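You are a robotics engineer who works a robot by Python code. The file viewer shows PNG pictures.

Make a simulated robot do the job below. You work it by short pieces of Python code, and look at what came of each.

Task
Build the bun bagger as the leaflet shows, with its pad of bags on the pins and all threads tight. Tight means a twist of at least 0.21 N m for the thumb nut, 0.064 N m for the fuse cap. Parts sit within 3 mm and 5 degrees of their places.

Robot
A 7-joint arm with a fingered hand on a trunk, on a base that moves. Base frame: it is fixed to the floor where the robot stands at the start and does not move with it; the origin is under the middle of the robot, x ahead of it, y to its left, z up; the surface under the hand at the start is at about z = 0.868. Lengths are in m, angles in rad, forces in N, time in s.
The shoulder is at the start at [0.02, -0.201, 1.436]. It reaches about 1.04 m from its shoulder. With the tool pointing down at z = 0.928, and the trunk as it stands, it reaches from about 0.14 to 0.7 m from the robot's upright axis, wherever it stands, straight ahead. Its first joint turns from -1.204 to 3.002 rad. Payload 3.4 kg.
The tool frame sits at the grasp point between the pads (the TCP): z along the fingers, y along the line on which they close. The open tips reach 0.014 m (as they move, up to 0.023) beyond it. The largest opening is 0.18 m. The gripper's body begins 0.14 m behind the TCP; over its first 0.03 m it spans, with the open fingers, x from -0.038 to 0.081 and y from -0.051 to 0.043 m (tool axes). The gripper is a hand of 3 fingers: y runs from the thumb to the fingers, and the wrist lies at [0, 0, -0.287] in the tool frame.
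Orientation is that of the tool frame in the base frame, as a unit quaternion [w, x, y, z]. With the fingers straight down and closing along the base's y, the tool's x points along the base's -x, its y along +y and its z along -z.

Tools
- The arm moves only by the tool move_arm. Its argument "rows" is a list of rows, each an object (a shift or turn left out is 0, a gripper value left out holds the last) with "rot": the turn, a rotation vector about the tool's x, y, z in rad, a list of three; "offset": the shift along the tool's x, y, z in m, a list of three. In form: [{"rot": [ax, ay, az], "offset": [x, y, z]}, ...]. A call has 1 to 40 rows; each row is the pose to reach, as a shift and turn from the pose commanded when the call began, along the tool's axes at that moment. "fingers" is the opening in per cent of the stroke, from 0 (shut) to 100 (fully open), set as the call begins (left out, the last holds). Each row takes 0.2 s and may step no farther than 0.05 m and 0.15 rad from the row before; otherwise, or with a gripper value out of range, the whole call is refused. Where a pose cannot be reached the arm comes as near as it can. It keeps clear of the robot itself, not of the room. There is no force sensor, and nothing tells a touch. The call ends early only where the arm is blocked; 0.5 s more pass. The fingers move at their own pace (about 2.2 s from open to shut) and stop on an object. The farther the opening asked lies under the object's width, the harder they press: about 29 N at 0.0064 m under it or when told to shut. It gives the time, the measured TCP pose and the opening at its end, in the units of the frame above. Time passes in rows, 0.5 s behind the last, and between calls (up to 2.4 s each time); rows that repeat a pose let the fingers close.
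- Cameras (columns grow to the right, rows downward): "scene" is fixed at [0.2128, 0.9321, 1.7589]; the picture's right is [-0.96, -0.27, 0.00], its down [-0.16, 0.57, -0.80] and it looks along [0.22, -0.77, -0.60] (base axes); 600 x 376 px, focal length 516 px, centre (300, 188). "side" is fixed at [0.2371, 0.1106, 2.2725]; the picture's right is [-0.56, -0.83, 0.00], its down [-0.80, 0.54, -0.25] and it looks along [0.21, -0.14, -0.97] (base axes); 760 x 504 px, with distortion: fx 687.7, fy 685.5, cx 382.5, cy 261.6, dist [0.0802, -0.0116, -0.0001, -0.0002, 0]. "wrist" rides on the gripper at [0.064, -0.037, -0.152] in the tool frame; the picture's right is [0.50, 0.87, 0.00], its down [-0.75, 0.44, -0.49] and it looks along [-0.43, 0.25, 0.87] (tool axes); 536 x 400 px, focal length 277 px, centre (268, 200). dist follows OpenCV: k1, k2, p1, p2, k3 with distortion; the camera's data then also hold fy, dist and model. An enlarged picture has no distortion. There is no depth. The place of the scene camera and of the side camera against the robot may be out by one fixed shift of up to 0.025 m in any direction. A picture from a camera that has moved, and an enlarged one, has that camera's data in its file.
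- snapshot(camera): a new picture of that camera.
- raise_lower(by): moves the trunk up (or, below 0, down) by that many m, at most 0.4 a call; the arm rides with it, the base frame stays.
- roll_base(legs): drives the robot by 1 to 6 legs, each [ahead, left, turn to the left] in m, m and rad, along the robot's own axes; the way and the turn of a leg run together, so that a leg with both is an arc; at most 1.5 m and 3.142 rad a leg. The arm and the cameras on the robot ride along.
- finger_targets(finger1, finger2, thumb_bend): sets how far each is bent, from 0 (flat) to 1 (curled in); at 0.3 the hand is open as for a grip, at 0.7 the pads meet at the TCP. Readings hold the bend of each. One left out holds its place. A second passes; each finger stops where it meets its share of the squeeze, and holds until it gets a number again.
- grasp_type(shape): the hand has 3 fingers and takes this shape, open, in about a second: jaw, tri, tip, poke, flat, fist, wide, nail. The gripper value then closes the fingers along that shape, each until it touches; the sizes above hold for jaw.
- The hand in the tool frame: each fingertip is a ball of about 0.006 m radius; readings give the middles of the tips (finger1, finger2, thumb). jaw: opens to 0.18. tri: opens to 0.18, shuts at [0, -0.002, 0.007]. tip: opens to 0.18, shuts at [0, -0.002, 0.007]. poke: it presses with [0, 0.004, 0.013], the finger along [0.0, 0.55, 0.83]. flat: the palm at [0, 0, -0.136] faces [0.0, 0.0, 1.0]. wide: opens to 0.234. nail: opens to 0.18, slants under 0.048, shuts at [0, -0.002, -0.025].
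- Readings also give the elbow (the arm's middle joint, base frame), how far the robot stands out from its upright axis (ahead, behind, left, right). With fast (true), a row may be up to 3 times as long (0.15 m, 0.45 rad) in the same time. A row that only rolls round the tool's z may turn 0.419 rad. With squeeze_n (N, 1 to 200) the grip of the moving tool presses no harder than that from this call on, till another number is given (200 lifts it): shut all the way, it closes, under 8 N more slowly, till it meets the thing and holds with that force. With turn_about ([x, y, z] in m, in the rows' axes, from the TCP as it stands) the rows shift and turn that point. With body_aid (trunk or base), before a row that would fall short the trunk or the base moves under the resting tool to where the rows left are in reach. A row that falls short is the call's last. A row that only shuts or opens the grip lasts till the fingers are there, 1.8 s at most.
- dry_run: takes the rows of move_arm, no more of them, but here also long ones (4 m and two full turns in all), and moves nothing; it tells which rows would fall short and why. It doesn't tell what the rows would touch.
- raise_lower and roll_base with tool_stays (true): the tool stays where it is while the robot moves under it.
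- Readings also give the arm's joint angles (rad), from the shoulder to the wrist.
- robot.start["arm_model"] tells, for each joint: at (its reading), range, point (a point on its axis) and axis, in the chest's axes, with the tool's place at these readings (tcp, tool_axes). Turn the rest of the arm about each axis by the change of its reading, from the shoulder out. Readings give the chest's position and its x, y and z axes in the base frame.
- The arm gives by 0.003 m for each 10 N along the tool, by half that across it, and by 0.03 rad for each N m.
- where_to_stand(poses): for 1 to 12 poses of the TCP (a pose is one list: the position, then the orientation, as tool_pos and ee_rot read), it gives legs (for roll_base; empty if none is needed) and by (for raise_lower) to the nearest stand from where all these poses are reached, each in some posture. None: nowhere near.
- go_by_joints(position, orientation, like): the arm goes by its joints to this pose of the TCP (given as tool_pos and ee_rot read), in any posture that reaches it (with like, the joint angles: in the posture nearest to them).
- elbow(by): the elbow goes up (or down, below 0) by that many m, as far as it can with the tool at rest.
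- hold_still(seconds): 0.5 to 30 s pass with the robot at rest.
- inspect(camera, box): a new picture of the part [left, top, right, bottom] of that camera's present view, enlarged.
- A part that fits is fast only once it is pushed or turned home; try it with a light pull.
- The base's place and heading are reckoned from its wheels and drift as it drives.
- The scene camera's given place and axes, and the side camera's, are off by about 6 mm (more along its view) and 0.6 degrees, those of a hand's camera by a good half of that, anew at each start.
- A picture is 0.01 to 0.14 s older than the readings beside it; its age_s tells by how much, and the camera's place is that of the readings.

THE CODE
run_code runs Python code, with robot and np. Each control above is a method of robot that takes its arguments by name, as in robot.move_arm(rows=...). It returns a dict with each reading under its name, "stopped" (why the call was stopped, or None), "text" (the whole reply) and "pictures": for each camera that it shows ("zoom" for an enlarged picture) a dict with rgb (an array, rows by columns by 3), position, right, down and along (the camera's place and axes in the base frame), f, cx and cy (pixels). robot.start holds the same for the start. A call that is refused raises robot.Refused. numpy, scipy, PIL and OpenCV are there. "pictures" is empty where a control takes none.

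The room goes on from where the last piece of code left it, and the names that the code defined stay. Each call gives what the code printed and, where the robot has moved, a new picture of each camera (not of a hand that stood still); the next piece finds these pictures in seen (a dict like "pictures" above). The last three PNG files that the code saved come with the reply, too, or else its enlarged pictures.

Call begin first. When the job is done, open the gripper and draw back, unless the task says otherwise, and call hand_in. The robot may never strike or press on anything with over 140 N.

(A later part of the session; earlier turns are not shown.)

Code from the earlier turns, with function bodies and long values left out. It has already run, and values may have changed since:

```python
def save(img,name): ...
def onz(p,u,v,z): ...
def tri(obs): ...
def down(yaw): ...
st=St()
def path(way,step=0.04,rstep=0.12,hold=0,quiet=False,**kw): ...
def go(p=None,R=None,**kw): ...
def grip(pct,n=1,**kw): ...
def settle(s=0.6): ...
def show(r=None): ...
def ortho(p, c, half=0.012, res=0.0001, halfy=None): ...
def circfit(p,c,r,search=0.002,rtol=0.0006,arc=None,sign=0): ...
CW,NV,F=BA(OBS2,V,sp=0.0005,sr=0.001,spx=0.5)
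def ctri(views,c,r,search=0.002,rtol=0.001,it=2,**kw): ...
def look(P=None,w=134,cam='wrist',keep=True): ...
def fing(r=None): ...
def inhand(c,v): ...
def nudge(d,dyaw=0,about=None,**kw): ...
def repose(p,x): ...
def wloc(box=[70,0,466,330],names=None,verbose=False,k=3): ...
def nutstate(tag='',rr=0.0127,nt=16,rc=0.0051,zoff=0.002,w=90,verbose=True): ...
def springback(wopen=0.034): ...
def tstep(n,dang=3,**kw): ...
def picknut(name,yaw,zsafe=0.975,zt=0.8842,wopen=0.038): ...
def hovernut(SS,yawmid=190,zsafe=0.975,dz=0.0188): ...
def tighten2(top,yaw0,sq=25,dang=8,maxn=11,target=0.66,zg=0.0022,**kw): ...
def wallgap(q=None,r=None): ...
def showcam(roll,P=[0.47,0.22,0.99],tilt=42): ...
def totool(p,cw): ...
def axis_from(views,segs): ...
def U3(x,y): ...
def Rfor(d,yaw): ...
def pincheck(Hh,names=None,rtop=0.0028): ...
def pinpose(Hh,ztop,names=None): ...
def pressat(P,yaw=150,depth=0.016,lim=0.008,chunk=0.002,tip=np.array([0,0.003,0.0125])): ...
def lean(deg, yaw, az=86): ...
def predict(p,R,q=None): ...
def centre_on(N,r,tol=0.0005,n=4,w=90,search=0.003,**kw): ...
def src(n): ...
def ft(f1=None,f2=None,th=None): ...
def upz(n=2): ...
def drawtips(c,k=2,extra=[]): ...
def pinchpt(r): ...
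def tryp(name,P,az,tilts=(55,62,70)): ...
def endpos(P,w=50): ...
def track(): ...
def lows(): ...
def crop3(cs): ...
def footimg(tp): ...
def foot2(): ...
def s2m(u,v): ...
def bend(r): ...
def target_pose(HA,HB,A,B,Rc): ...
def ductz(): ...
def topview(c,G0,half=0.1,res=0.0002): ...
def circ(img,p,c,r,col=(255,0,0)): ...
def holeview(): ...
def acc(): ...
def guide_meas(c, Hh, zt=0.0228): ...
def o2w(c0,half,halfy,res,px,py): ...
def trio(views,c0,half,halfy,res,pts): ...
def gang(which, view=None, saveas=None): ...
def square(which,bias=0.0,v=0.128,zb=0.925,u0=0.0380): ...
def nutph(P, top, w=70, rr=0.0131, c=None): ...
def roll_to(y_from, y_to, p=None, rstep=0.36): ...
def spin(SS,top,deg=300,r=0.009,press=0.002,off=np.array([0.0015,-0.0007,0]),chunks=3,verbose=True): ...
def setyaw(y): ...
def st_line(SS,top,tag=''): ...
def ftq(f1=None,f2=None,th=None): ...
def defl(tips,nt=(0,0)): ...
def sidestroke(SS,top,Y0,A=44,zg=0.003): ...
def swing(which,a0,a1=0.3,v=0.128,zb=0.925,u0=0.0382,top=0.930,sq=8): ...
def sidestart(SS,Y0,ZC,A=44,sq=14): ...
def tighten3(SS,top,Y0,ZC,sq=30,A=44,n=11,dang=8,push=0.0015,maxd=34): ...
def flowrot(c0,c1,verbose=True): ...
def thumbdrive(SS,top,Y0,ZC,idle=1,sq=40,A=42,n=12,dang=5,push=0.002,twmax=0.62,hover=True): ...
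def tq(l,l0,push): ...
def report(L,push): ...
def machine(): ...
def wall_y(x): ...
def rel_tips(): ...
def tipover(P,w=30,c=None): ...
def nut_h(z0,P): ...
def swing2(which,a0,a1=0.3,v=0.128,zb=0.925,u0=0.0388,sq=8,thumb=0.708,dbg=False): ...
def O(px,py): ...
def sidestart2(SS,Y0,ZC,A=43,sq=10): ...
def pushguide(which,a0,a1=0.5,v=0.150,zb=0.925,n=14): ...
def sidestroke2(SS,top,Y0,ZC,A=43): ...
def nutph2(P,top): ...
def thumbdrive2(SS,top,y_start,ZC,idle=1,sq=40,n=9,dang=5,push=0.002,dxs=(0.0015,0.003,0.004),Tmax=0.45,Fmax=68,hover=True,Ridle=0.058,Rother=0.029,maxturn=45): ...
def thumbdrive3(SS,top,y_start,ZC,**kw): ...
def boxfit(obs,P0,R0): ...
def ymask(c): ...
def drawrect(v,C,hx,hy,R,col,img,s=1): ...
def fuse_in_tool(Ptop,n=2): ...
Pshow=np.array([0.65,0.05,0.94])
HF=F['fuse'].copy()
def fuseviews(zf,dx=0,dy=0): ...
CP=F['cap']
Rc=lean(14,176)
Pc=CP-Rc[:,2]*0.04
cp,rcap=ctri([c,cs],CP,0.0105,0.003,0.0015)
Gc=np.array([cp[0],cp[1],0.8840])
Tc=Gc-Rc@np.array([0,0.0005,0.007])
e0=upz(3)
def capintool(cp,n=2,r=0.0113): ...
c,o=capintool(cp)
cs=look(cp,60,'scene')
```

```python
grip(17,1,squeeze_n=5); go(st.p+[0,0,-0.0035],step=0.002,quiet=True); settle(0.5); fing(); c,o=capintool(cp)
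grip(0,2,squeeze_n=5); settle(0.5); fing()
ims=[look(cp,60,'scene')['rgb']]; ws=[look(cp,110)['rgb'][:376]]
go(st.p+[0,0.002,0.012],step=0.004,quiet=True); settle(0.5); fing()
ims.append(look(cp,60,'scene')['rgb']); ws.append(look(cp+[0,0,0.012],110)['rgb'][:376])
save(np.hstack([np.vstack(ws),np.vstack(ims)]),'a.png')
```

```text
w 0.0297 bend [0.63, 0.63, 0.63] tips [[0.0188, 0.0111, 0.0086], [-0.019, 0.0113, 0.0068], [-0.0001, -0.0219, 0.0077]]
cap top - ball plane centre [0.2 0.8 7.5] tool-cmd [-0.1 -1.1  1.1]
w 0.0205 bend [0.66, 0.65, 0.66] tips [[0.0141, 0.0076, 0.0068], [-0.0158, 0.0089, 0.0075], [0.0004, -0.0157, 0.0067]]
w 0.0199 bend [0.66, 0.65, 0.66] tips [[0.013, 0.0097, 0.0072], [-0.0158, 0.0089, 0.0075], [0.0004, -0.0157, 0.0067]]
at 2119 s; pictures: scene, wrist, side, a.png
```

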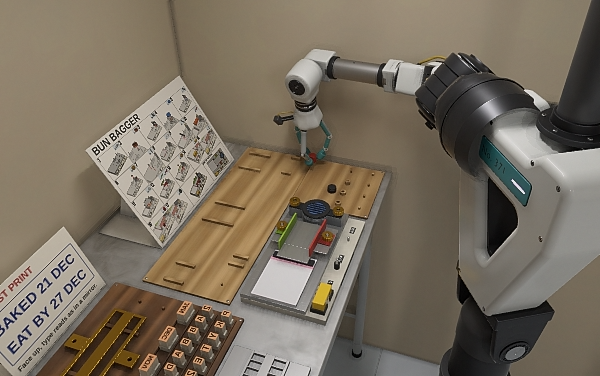

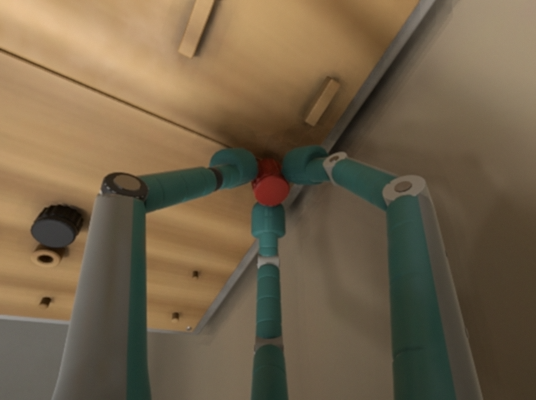

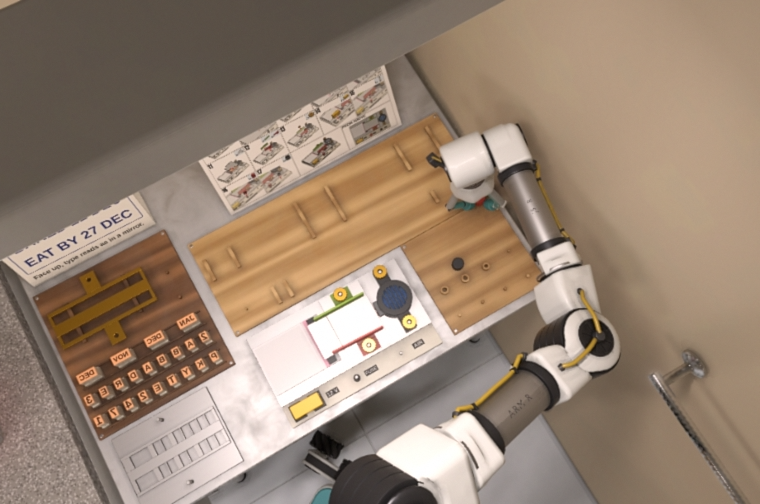

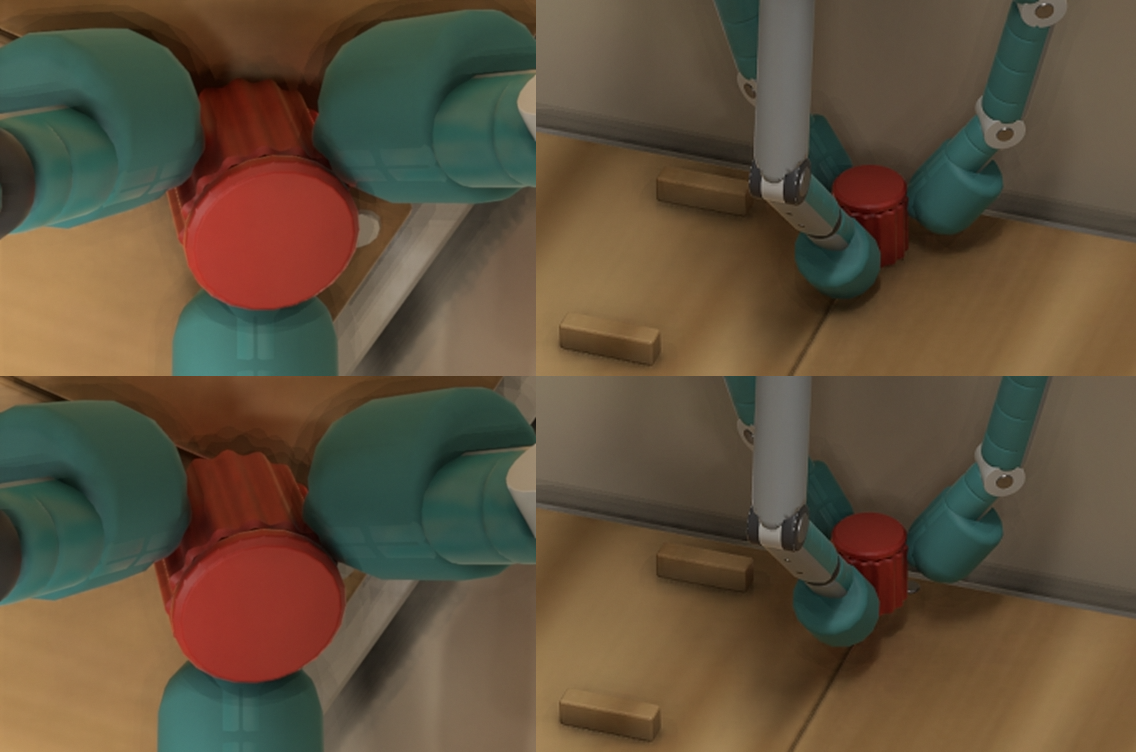

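```python
zrel=st.p[2]-0.012
go(st.p+[0,0.01,0.012],quiet=True); go([0.636,-0.165,zrel+0.024],step=0.03,quiet=True); go([0.636,-0.165,zrel+0.004],step=0.008,quiet=True); settle(0.5); fing()
CE=np.array([0.635,-0.1675,0.8906])
c=look(CE,110); cs=look(CE,60,'scene'); t,_=ctri([c,cs],CE+[0,0,0.004],0.0113,0.004,0.0005)
save(np.hstack([c['rgb'][:376],cs['rgb']]),'a.png'); print(upz()*1000)
```

```text
w 0.0196 bend [0.66, 0.65, 0.66] tips [[0.0127, 0.0082, 0.007], [-0.0146, 0.0093, 0.0076], [0.0004, -0.0157, 0.0067]]
[ 0.635  -0.1673  0.8941] r [11.39, 11.72] [[-1.5, -2.8], [0.9, -1.1]]
[-0.5584312  -0.3699627   0.25392558]
at 2124 s; pictures: scene, wrist, side, a.png
```

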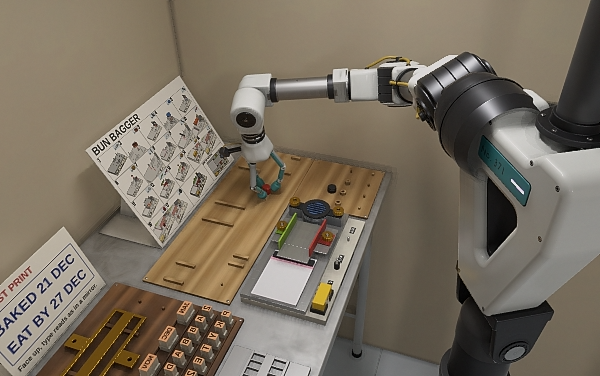

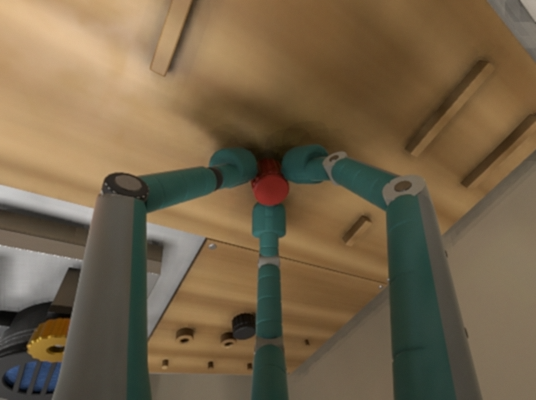

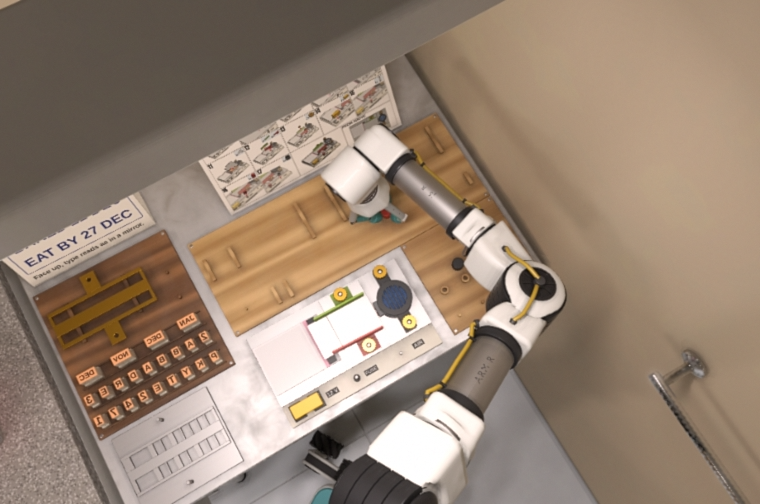

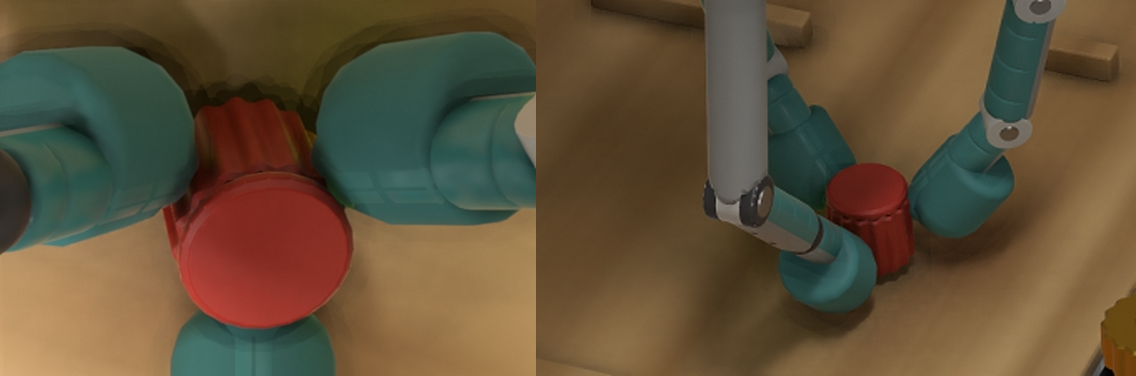

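```python
go(st.p+[0,0,-0.0036],step=0.002,quiet=True); settle(0.5)
grip(18,2,squeeze_n=5); settle(0.5)
go(st.p+[0,0.003,0.03],step=0.01,quiet=True); 
go([0.635,-0.167,0.925],down(150),quiet=True,fingers=21); settle(0.7)
c=look(CE,100); cs=look(CE,60,'scene'); ce,_=ctri([c,cs],CE,0.0113,0.004,0.0005)
save(np.hstack([c['rgb'][:376],cs['rgb']]),'a.png'); print(upz()*1000)
```

```text
[ 0.6354 -0.1678  0.8901] r [11.32, 11.34] [[0.8, 1.2], [-0.6, 0.3]]
[ 0.03224427  0.21991533 -0.3073591 ]
at 2130 s; pictures: scene, wrist, side, a.png
```

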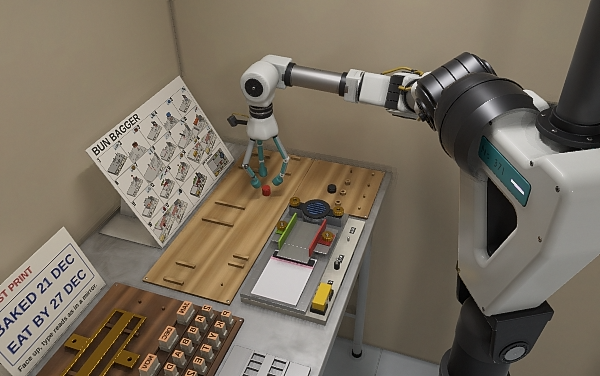

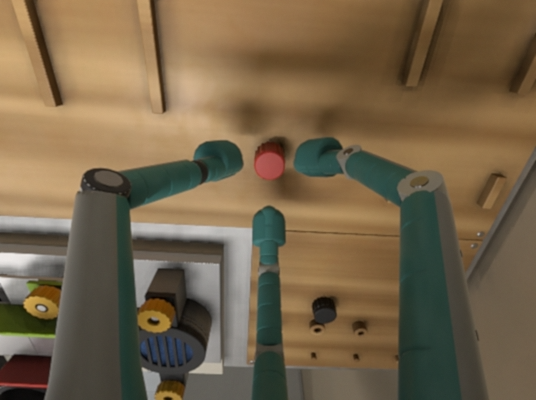

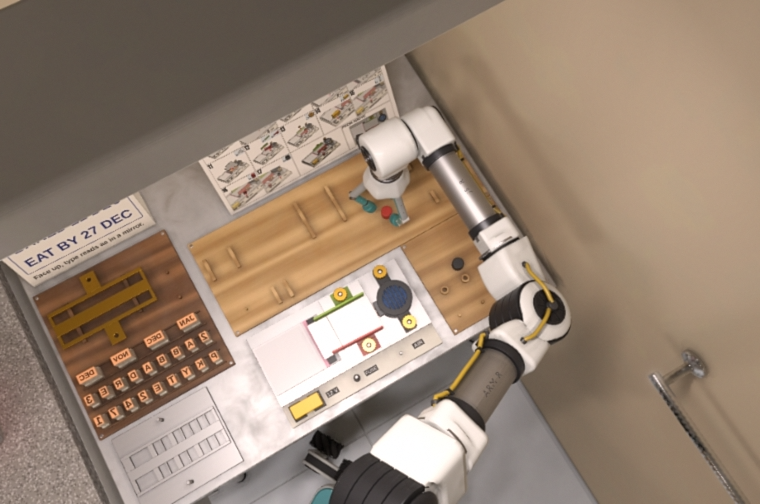

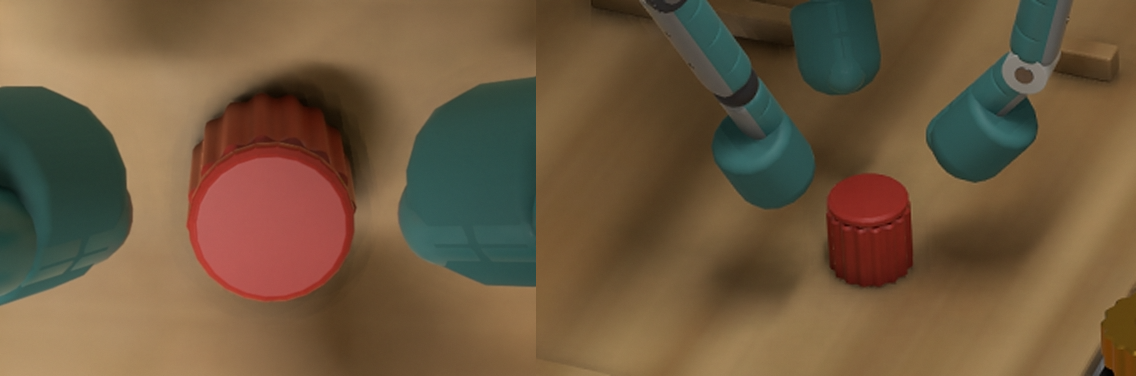

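```python
go([ce[0]-0.0003,ce[1]-0.0002,ce[2]+0.012],step=0.015,quiet=True); go([st.p[0],st.p[1],ce[2]-0.001],step=0.006,quiet=True); settle(0.6)
c,o=capintool(ce)
nudge([o[0]*0.7,o[1]*0.7,(o[2]-0.008)*-0.0],quiet=True)
grip(0,2,squeeze_n=10); settle(0.6); fing()
go(st.p+[0,0,0.03],step=0.008,quiet=True); settle(0.5); fing()
s=nutstate('held',rr=0.0111,zoff=0.0)
cs=look(st.p,60,'scene'); save(np.hstack([s['c']['rgb'][:376],cs['rgb']]),'a.png')
```

```text
cap top - ball plane centre [0.3 0.4 6.7] tool-cmd [-1.1 -0.6  1.3]
w 0.0204 bend [0.66, 0.66, 0.65] tips [[0.0129, 0.0072, 0.0072], [-0.0133, 0.0077, 0.0071], [-0.0001, -0.0155, 0.0059]]
w 0.0214 bend [0.66, 0.66, 0.65] tips [[0.0134, 0.0064, 0.0069], [-0.0126, 0.0079, 0.0064], [-0.0001, -0.0155, 0.0059]]
held yaw 150 q7 -1.09 cmdz 0.9191 up 1.3 nut z in hand -0.5 r 11.37 -> top 0.9209 phase -8.4 (0.8) twist [-0.27 -0.07 -0.19] xy [0.3 0.4] w 0.0214
at 2137 s; pictures: scene, wrist, side, a.png
```

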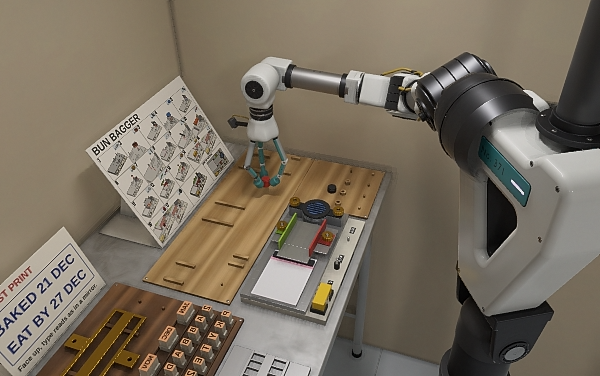

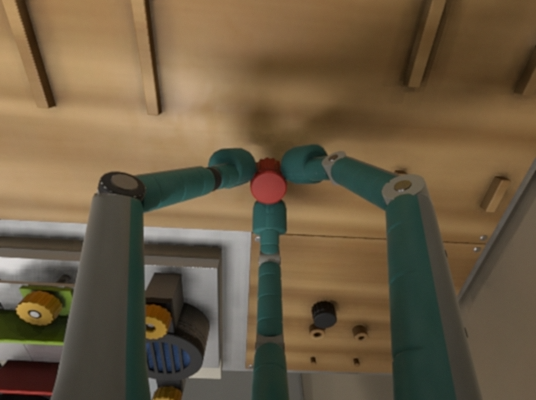

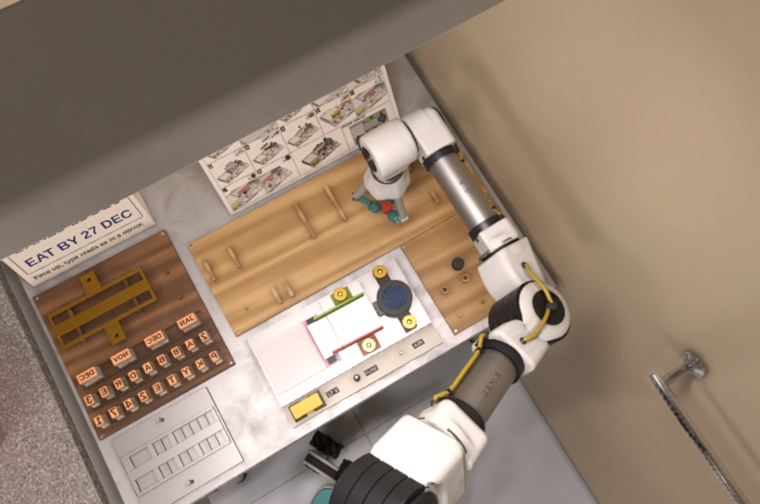

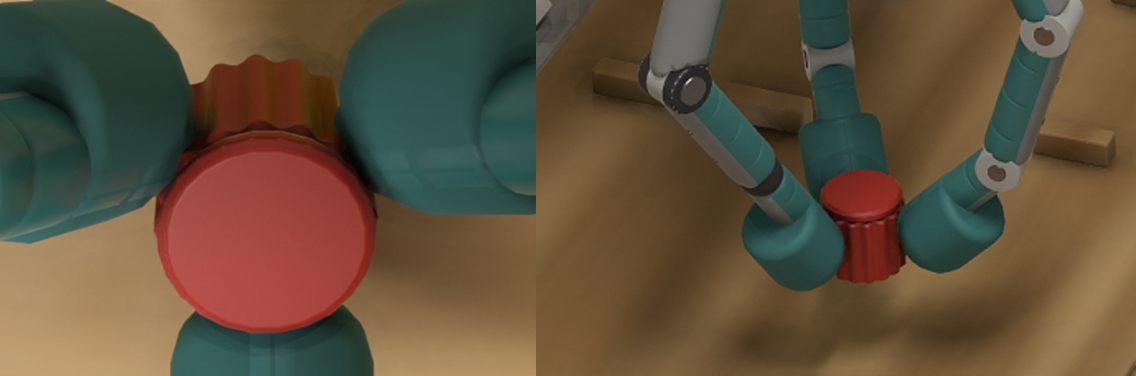

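```python
path([(np.array([0.645,-0.05,0.96]),down(130))],quiet=True)
cw1,cs1=showcam(120,Pshow+[0,0.01,0.01],tilt=55); print(wallgap())
cw2,cs2=showcam(235,Pshow+[0,0.01,0.01],tilt=55); fing()
save(np.hstack([crop3(cs1),crop3(cs2)]),'a.png'); save(np.hstack([cw1['rgb'],cw2['rgb']]),'b.png')
```

```text
{'house': 0.166, 'elbow': 0.184, 'palm': 0.323, 'cam': 0.337, 'knuck': 0.374}
w 0.0206 bend [0.66, 0.66, 0.65] tips [[0.0134, 0.0064, 0.0069], [-0.0126, 0.0079, 0.0064], [0.0002, -0.0158, 0.0069]]
at 2148 s; pictures: scene, wrist, side, a.png, b.png
```

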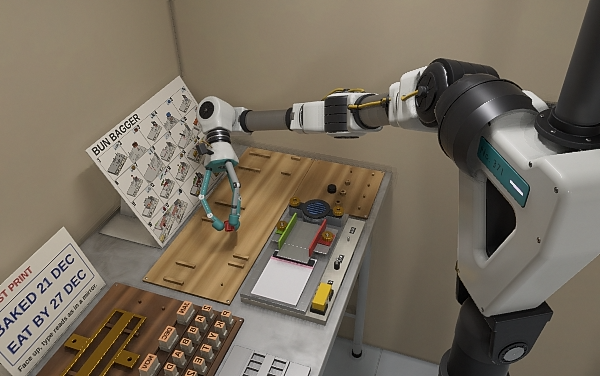

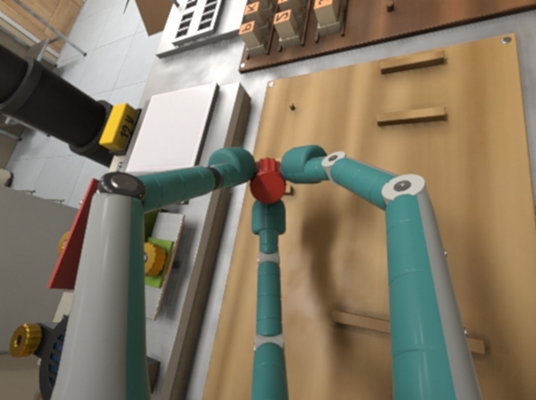

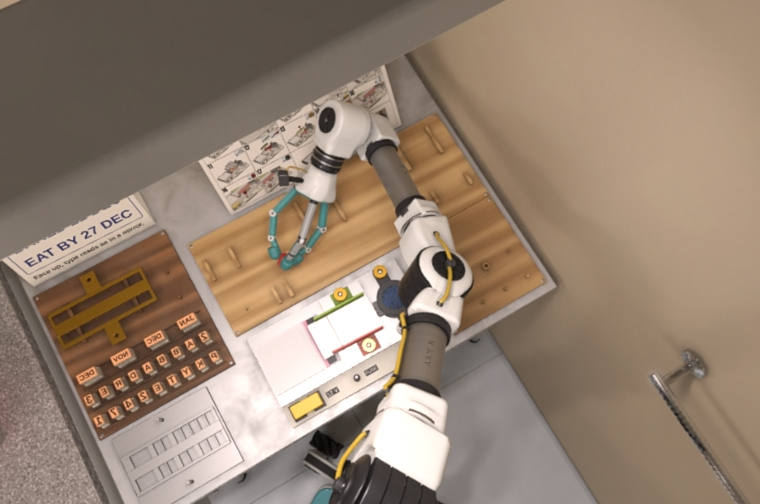

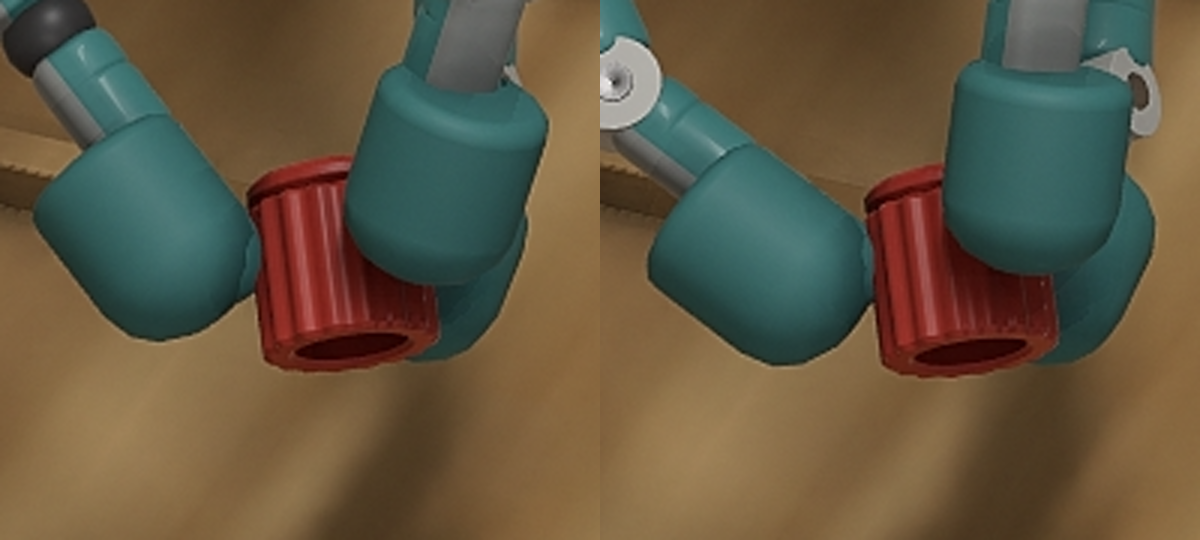

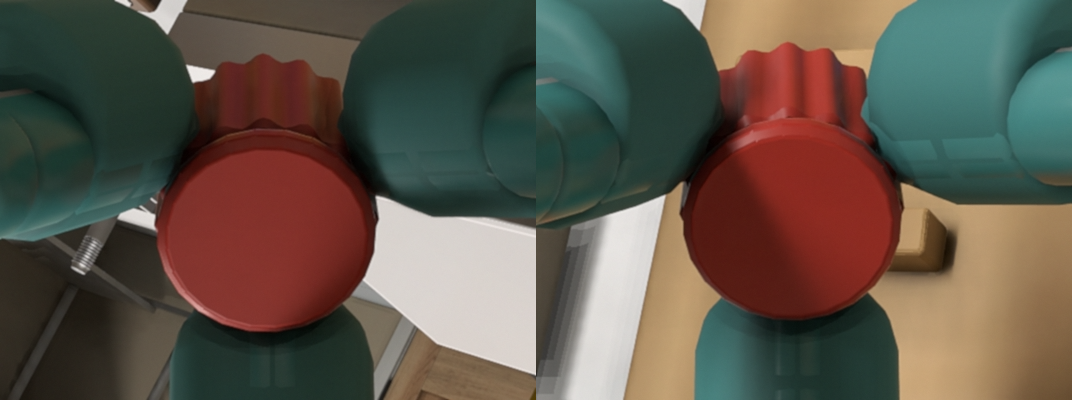

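```python
v1,v2=totool(cs1,cw1),totool(cs2,cw2)
mouth,e=tri([(v1,*U3(352,346)),(v2,*U3(371,351.5))]); print('mouth',mouth*1000,e)
axc=axis_from([v1,v2],[(U3(306,187),U3(324,328)),(U3(315,200),U3(332,337))]); print('axis',axc)
w1=totool(cw1,cw1); w2=totool(cw2,cw2)
for w_ in (w1,w2):
    t,r_,s_=circfit(w_,mouth-axc*0.0215,0.0113,0.002,0.0004); print(t*1000,r_)
go(st.p+[0,0,0.035],down(200),quiet=True,rstep=0.1)
go([HF[0]+0.05,HF[1],0.985],down(200),quiet=True); go([HF[0],HF[1],0.975],quiet=True); settle(0.5); show()
cl=wloc([0,0,536,400],['s1','s2','FUSE','AIR','air','V12'],k=2); save(cl['rgb'],'a.png')
cs=look(HF+[0.02,-0.02,0.02],90,'scene'); save(cs['rgb'],'b.png')
```

```text
mouth [ 0.731085   -2.37633952 22.29246034] [array([0.3, 0.6]), array([ 0.2, -0.7])]
axis [-0.0086122   0.00503942  0.99995022]
[-0.6615321  -0.43304442  0.79353069] 0.011502977998044195
[-0.55548497 -0.19529429  0.79353069] 0.011456934498959922
t 2155.6 p [0.3793 0.0775 0.9754] yaw 199.8 z [ 0.    -0.002 -1.   ] w 0.0206 err [-1.   2.   0.4] rerr [-0.11 -0.02 -0.19] q [ 0.    2.02 -0.78  2.5  -1.94  0.76 -0.55] elb [ 0.36 -0.16  1.53] 
loc [-0.01  1.39  0.27] [ 0.    0.   -0.01] ['s1', 'AIR', 'V12'] | true tool - cmd [0.26 0.65 0.59] [-0.11 -0.06 -0.1 ]
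at 2156 s; pictures: scene, wrist, side, a.png, b.png
```

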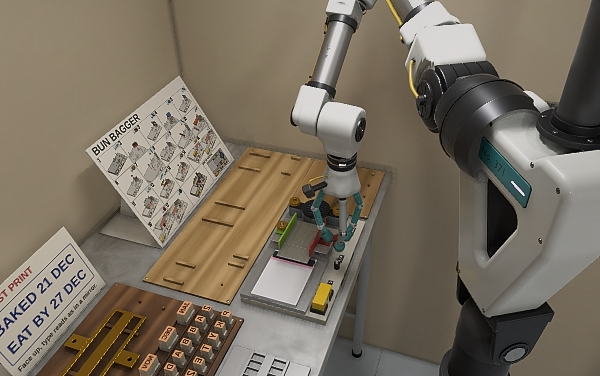

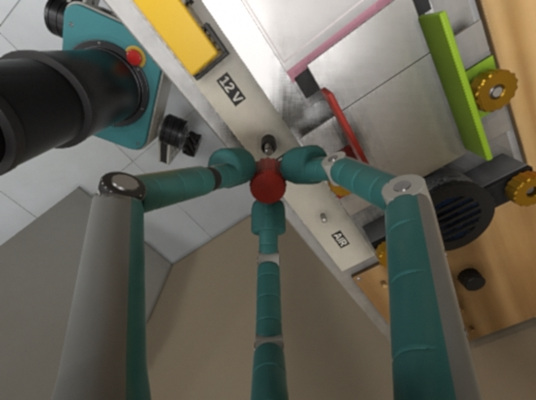

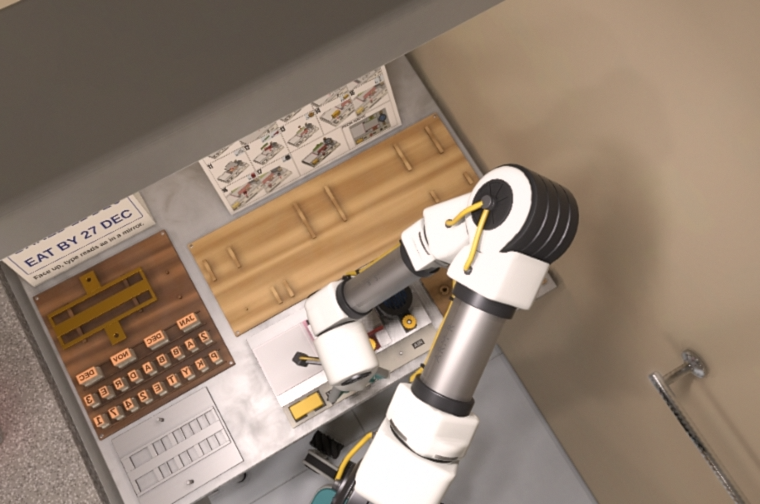

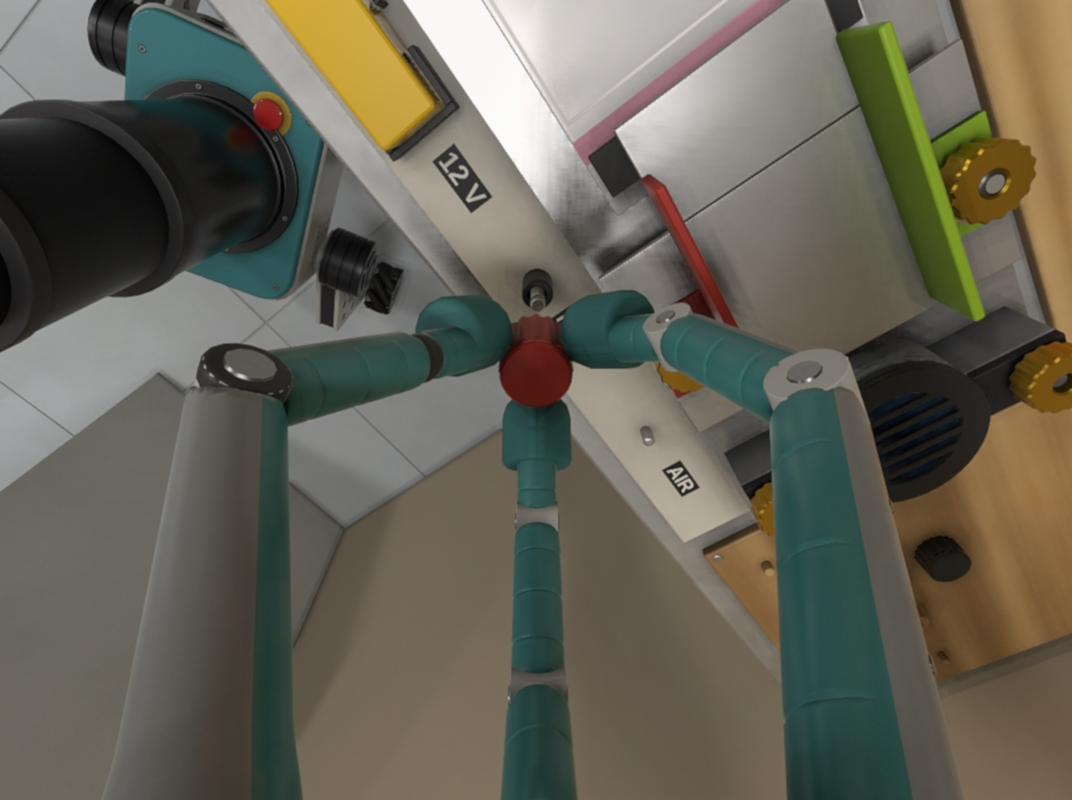

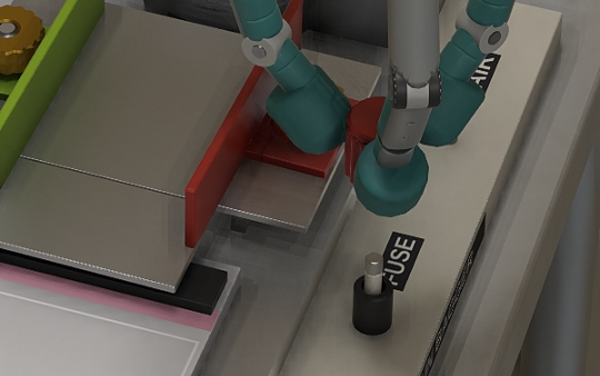

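```python
for nm,a,b in [('red wall top',(646,178),(187,190)),('plate corner',(599,279),(305,230))]:
    X,e=tri([(cl,*a),(cs,*b)]); print(nm,np.round(X,4),e,'dist',np.linalg.norm((X-HF)[:2]))
print('red foot corner',onz(cs,325,170,0.917), 'plate edge',onz(cs,380,68,0.913))
print([j['range'] for j in robot.start['arm_model']['joints']] if 'joints' in robot.start['arm_model'] else robot.start['arm_model'])
r=robot.elbow(by=-0.28); st.r=r; show(); print(wallgap())
o=ortho(cl,np.array([HF[0]+0.02,HF[1]-0.01,0.913]),0.06,0.0002); save(o,'a.png')
```

```text
red wall top [0.4414 0.0955 0.9457] [array([ 1.3, -1.8]), array([1.9, 0. ])] dist 0.06424790437238709
plate corner [0.4067 0.068  0.9101] [array([ 0.1, -0.2]), array([ 0.2, -0.1])] dist 0.027405002713570065
red foot corner [0.40531481 0.04386944 0.917     ] plate edge [ 0.39888015 -0.01865963  0.913     ]
{'at': [0.9985, 0.33667, -0.74264, 1.44059, -2.25793, 2.01324, 2.2808], 'range': [[-1.15192, 2.96706], [-0.40143, 2.56563], [-2.56563, 2.56563], [0.03491, 2.51327], [-2.86234, 2.86234], [-2.00713, 2.00713], [-3.00197, 3.00197]], 'point': [[0.0153, -0.1216, 0.001], [0.0153, -0.1965, 0.0012], [0.1071, -0.2349, -0.0574], [0.3401, -0.3037, -0.1781], [0.4406, -0.2498, -0.1477], [0.5624, -0.0566, -0.0447], [0.5627, -0.0569, -0.0997]], 'axis': [[0.0, -1.0, 0.0031], [-0.5388, -0.0026, -0.8424], [0.7951, -0.3319, -0.5075], [0.1593, -0.6932, 0.7029], [0.6834, 0.5912, 0.4282], [-0.6518, 0.7584, -0.0069], [0.0046, -0.0051, -1.0]], 'slides': [False, False, False, False, False, False, False], 'tcp': [0.5637, -0.0581, -0.3319], 'tool_axes': [[-1.0, 0.0001, -0.0046], [0.0001, 1.0, -0.0051], [0.0046, -0.0051, -1.0]]}
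t 2159.5 p [0.3776 0.0766 0.9745] yaw 199.9 z [ 0.  0. -1.] w 0.0207 err [-2.7  1.1 -0.5] rerr [ 0.    0.   -0.08] q [ 2.09  2.21 -2.33  2.51 -2.02  1.63 -1.05] elb [ 0.17 -0.22  1.26] 
{'house': 0.371, 'elbow': 0.051, 'palm': 0.418, 'cam': 0.52, 'knuck': 0.41}
at 2160 s; pictures: scene, wrist, side, a.png
```

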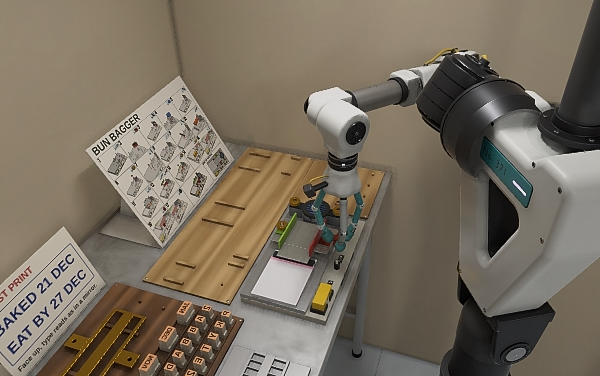

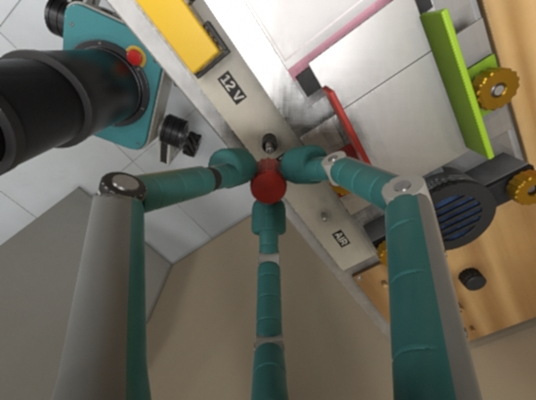

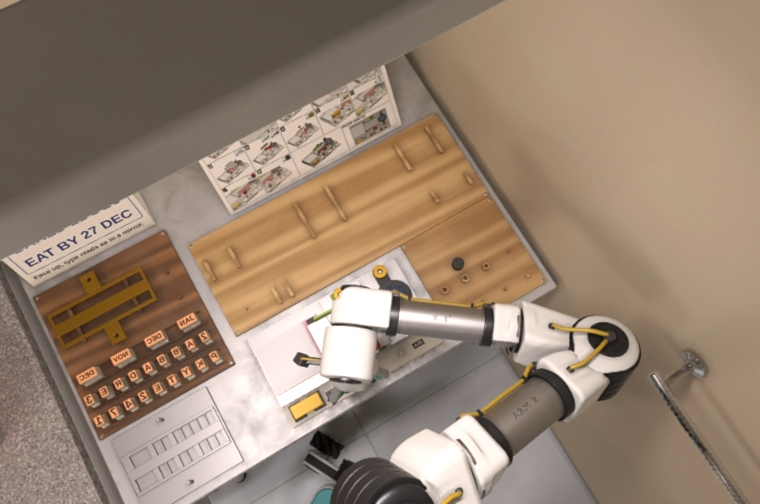

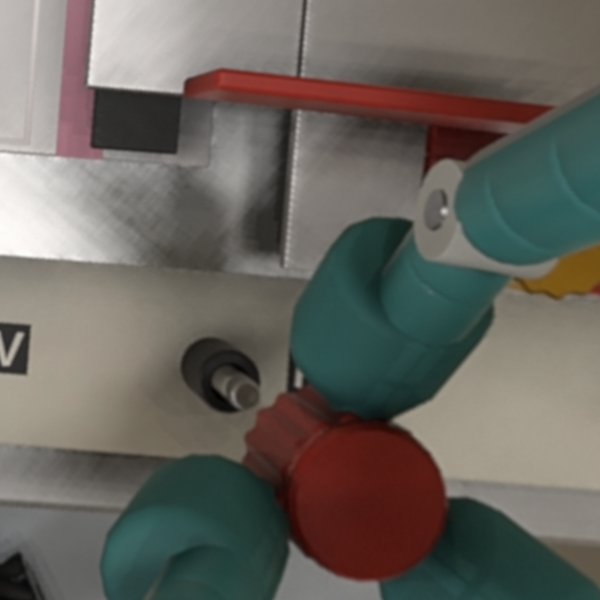

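```python
setyaw(251); 
ctool=np.array([-0.0002,-0.0006,0.0008])
Rk=down(251); T=np.array([HF[0],HF[1],0.9135+0.022])-Rk@ctool-np.array([0.0003,0.0006,0.0006])
go(T+[0,0,0.01],Rk,step=0.015,quiet=True); go(T,step=0.005,quiet=True); settle(0.7); show()
def cappose(z,save_as='a.png',names=['s1','s2','FUSE','AIR','air','V12']):
    cl=wloc([0,0,536,400],names,k=2); P=np.array([HF[0],HF[1],z]); c=repose(look(P,90),cl['x']); cs=look(P-[0,0,0.012],45,'scene')
    t,_=ctri([c,cs],P,0.0114,0.003,0.0003); print('cap top - holder axis',np.round((t-HF)[:2]*1000,2),'z %.4f'%t[2])
    im=cs['rgb'].copy(); circ(im,cs,t,0.0114,(0,255,0)); circ(im,cs,HF,0.007,(255,255,0))
    if save_as: save(np.hstack([circ(c['rgb'].copy(),c,t,0.0114,(0,255,0))[:376],im]),save_as)
    return t,c,cs
t,c,cs=cappose(0.9355)
```

```text
t 2164.2 p [0.3799 0.0768 0.9368] yaw 250.8 z [ 0.  0. -1.] w 0.0204 err [-0.7  1.9  1.1] rerr [-0.    0.   -0.22] q [ 1.66  1.92 -2.23  2.44 -2.06  1.23 -1.72] elb [ 0.25 -0.22  1.36] 
loc [ 0.36  1.35 -0.45] [-0.01  0.    0.05] ['s2', 'AIR', 'V12'] | true tool - cmd [0.47 1.27 1.01] [ 0.07 -0.   -0.17]
[0.3811 0.0757 0.9363] r [11.49, 11.42] [[-1.1, -0.0], [-0.7, -0.1]]
cap top - holder axis [0.82 0.14] z 0.9363
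at 2164 s; pictures: scene, wrist, side, a.png
```

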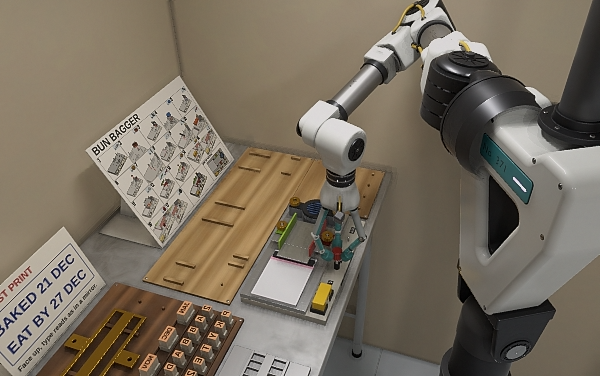

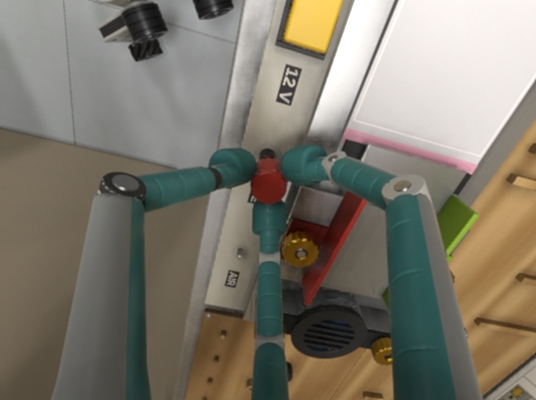

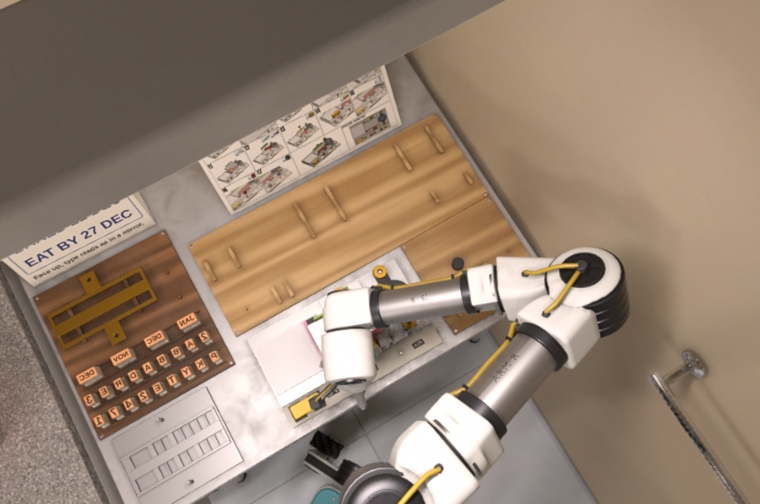

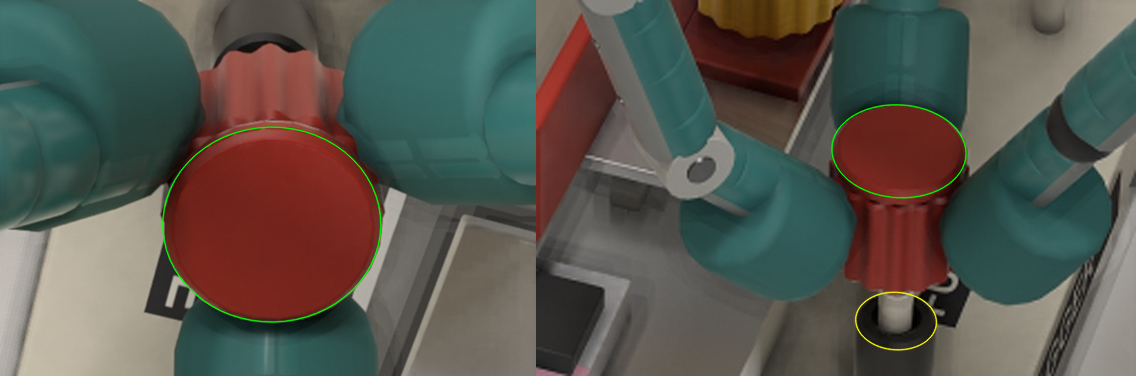

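```python
go(st.p+[-0.0008,-0.0002,0],down(290),quiet=True,rstep=0.2)
go(st.p+[0,0,-0.0165],step=0.004,quiet=True); settle(0.7); show(); fing()
t,c,cs=cappose(0.9198)
```

```text
t 2167.9 p [0.3789 0.0765 0.9196] yaw 289.6 z [ 0.002 -0.001 -1.   ] w 0.0204 err [-0.9  1.8  0.4] rerr [-0.07 -0.09 -0.37] q [ 1.41  1.83 -2.07  2.42 -2.08  1.12 -2.32] elb [ 0.28 -0.22  1.38] 
w 0.0204 bend [0.66, 0.66, 0.65] tips [[0.0127, 0.0082, 0.0073], [-0.0128, 0.007, 0.0071], [0.0001, -0.0151, 0.0063]]
loc [-1.43  0.48  0.44] [ 0.01  0.01 -0.03] ['s1', 's2', 'V12'] | true tool - cmd [1.12 0.92 0.67] [-0.07 -0.11 -0.24]
[0.3807 0.076  0.9208] r [11.44, 11.25] [[0.7, 1.9], [1.0, 0.8]]
cap top - holder axis [0.43 0.49] z 0.9208
at 2168 s; pictures: scene, wrist, side, a.png
```

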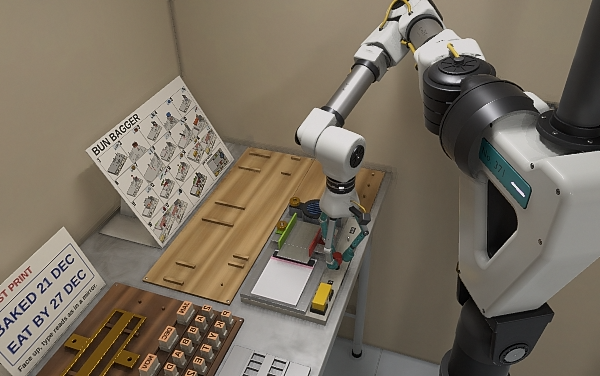

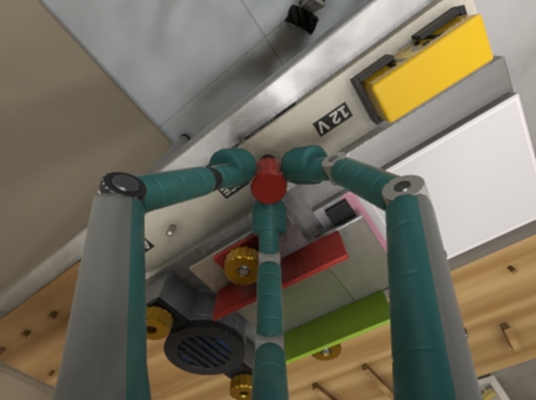

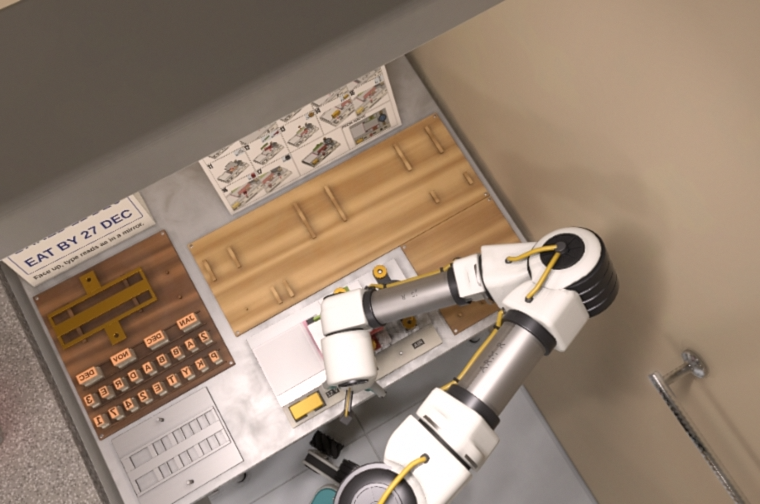

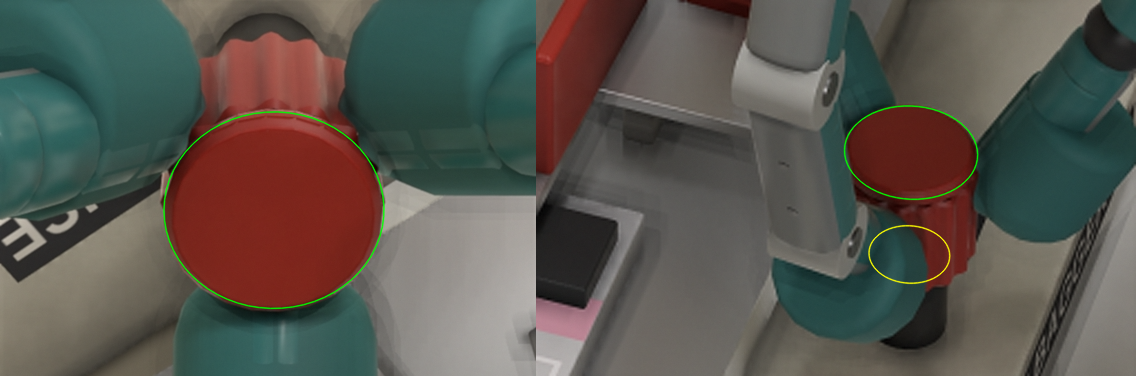

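```python
go(st.p+[-0.0004,-0.0004,0],quiet=True)
def capz(z0,verbose=True):
    cs=look([HF[0],HF[1],z0-0.005],60,'scene'); n1,r1,s1=circfit(cs,np.array([HF[0],HF[1],z0]),0.0113,0.003,0.0002)
    o=np.array(cs['position']); d=n1-o; k=((HF[:2]-o[:2])@d[:2])/(d[:2]@d[:2]); X=o+k*d
    if verbose: print('   scene top z %.4f lat %.1f r %.2f s %.2f'%(X[2],np.linalg.norm(X[:2]-HF[:2])*1000,r1*1000,s1))
    return X[2],cs
z=0.9205; z,_=capz(z)
for k in range(6):
    go(st.p+[0,0,-0.0015],step=0.001,quiet=True); settle(0.5)
    s=nutstate('',rr=0.0111,zoff=0.0); z1,cs=capz(z-0.001)
    stop=(z-z1)<0.0006; z=z1
    if stop: break
save(np.hstack([s['c']['rgb'][:376],cs['rgb']]),'a.png'); fing()
```

```text
scene top z 0.9212 lat 0.3 r 11.21 s 1.31
 yaw 290 q7 -2.32 cmdz 0.9177 up 2.3 nut z in hand -0.5 r 11.35 -> top 0.9205 phase -8.6 (0.3) twist [ 0.01 -0.16 -0.36] xy [1.  1.2] w 0.0204
   scene top z 0.9196 lat 0.2 r 11.31 s 1.30
 yaw 290 q7 -2.32 cmdz 0.9162 up 1.3 nut z in hand -1.0 r 11.35 -> top 0.9184 phase 7.7 (0.3) twist [-0.05 -0.07 -0.23] xy [0.8 1.5] w 0.0203
   scene top z 0.9182 lat 0.0 r 11.42 s 1.26
 yaw 290 q7 -2.32 cmdz 0.9147 up 2.3 nut z in hand -1.2 r 11.38 -> top 0.9181 phase 9.1 (0.3) twist [-0.06 -0.04 -0.23] xy [0.9 1.6] w 0.0204
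   scene top z 0.9182 lat 0.1 r 11.40 s 1.29
w 0.0204 bend [0.66, 0.66, 0.65] tips [[0.0127, 0.0082, 0.0073], [-0.0128, 0.007, 0.0071], [0.0012, -0.0151, 0.0065]]
at 2171 s; pictures: scene, wrist, side, a.png
```

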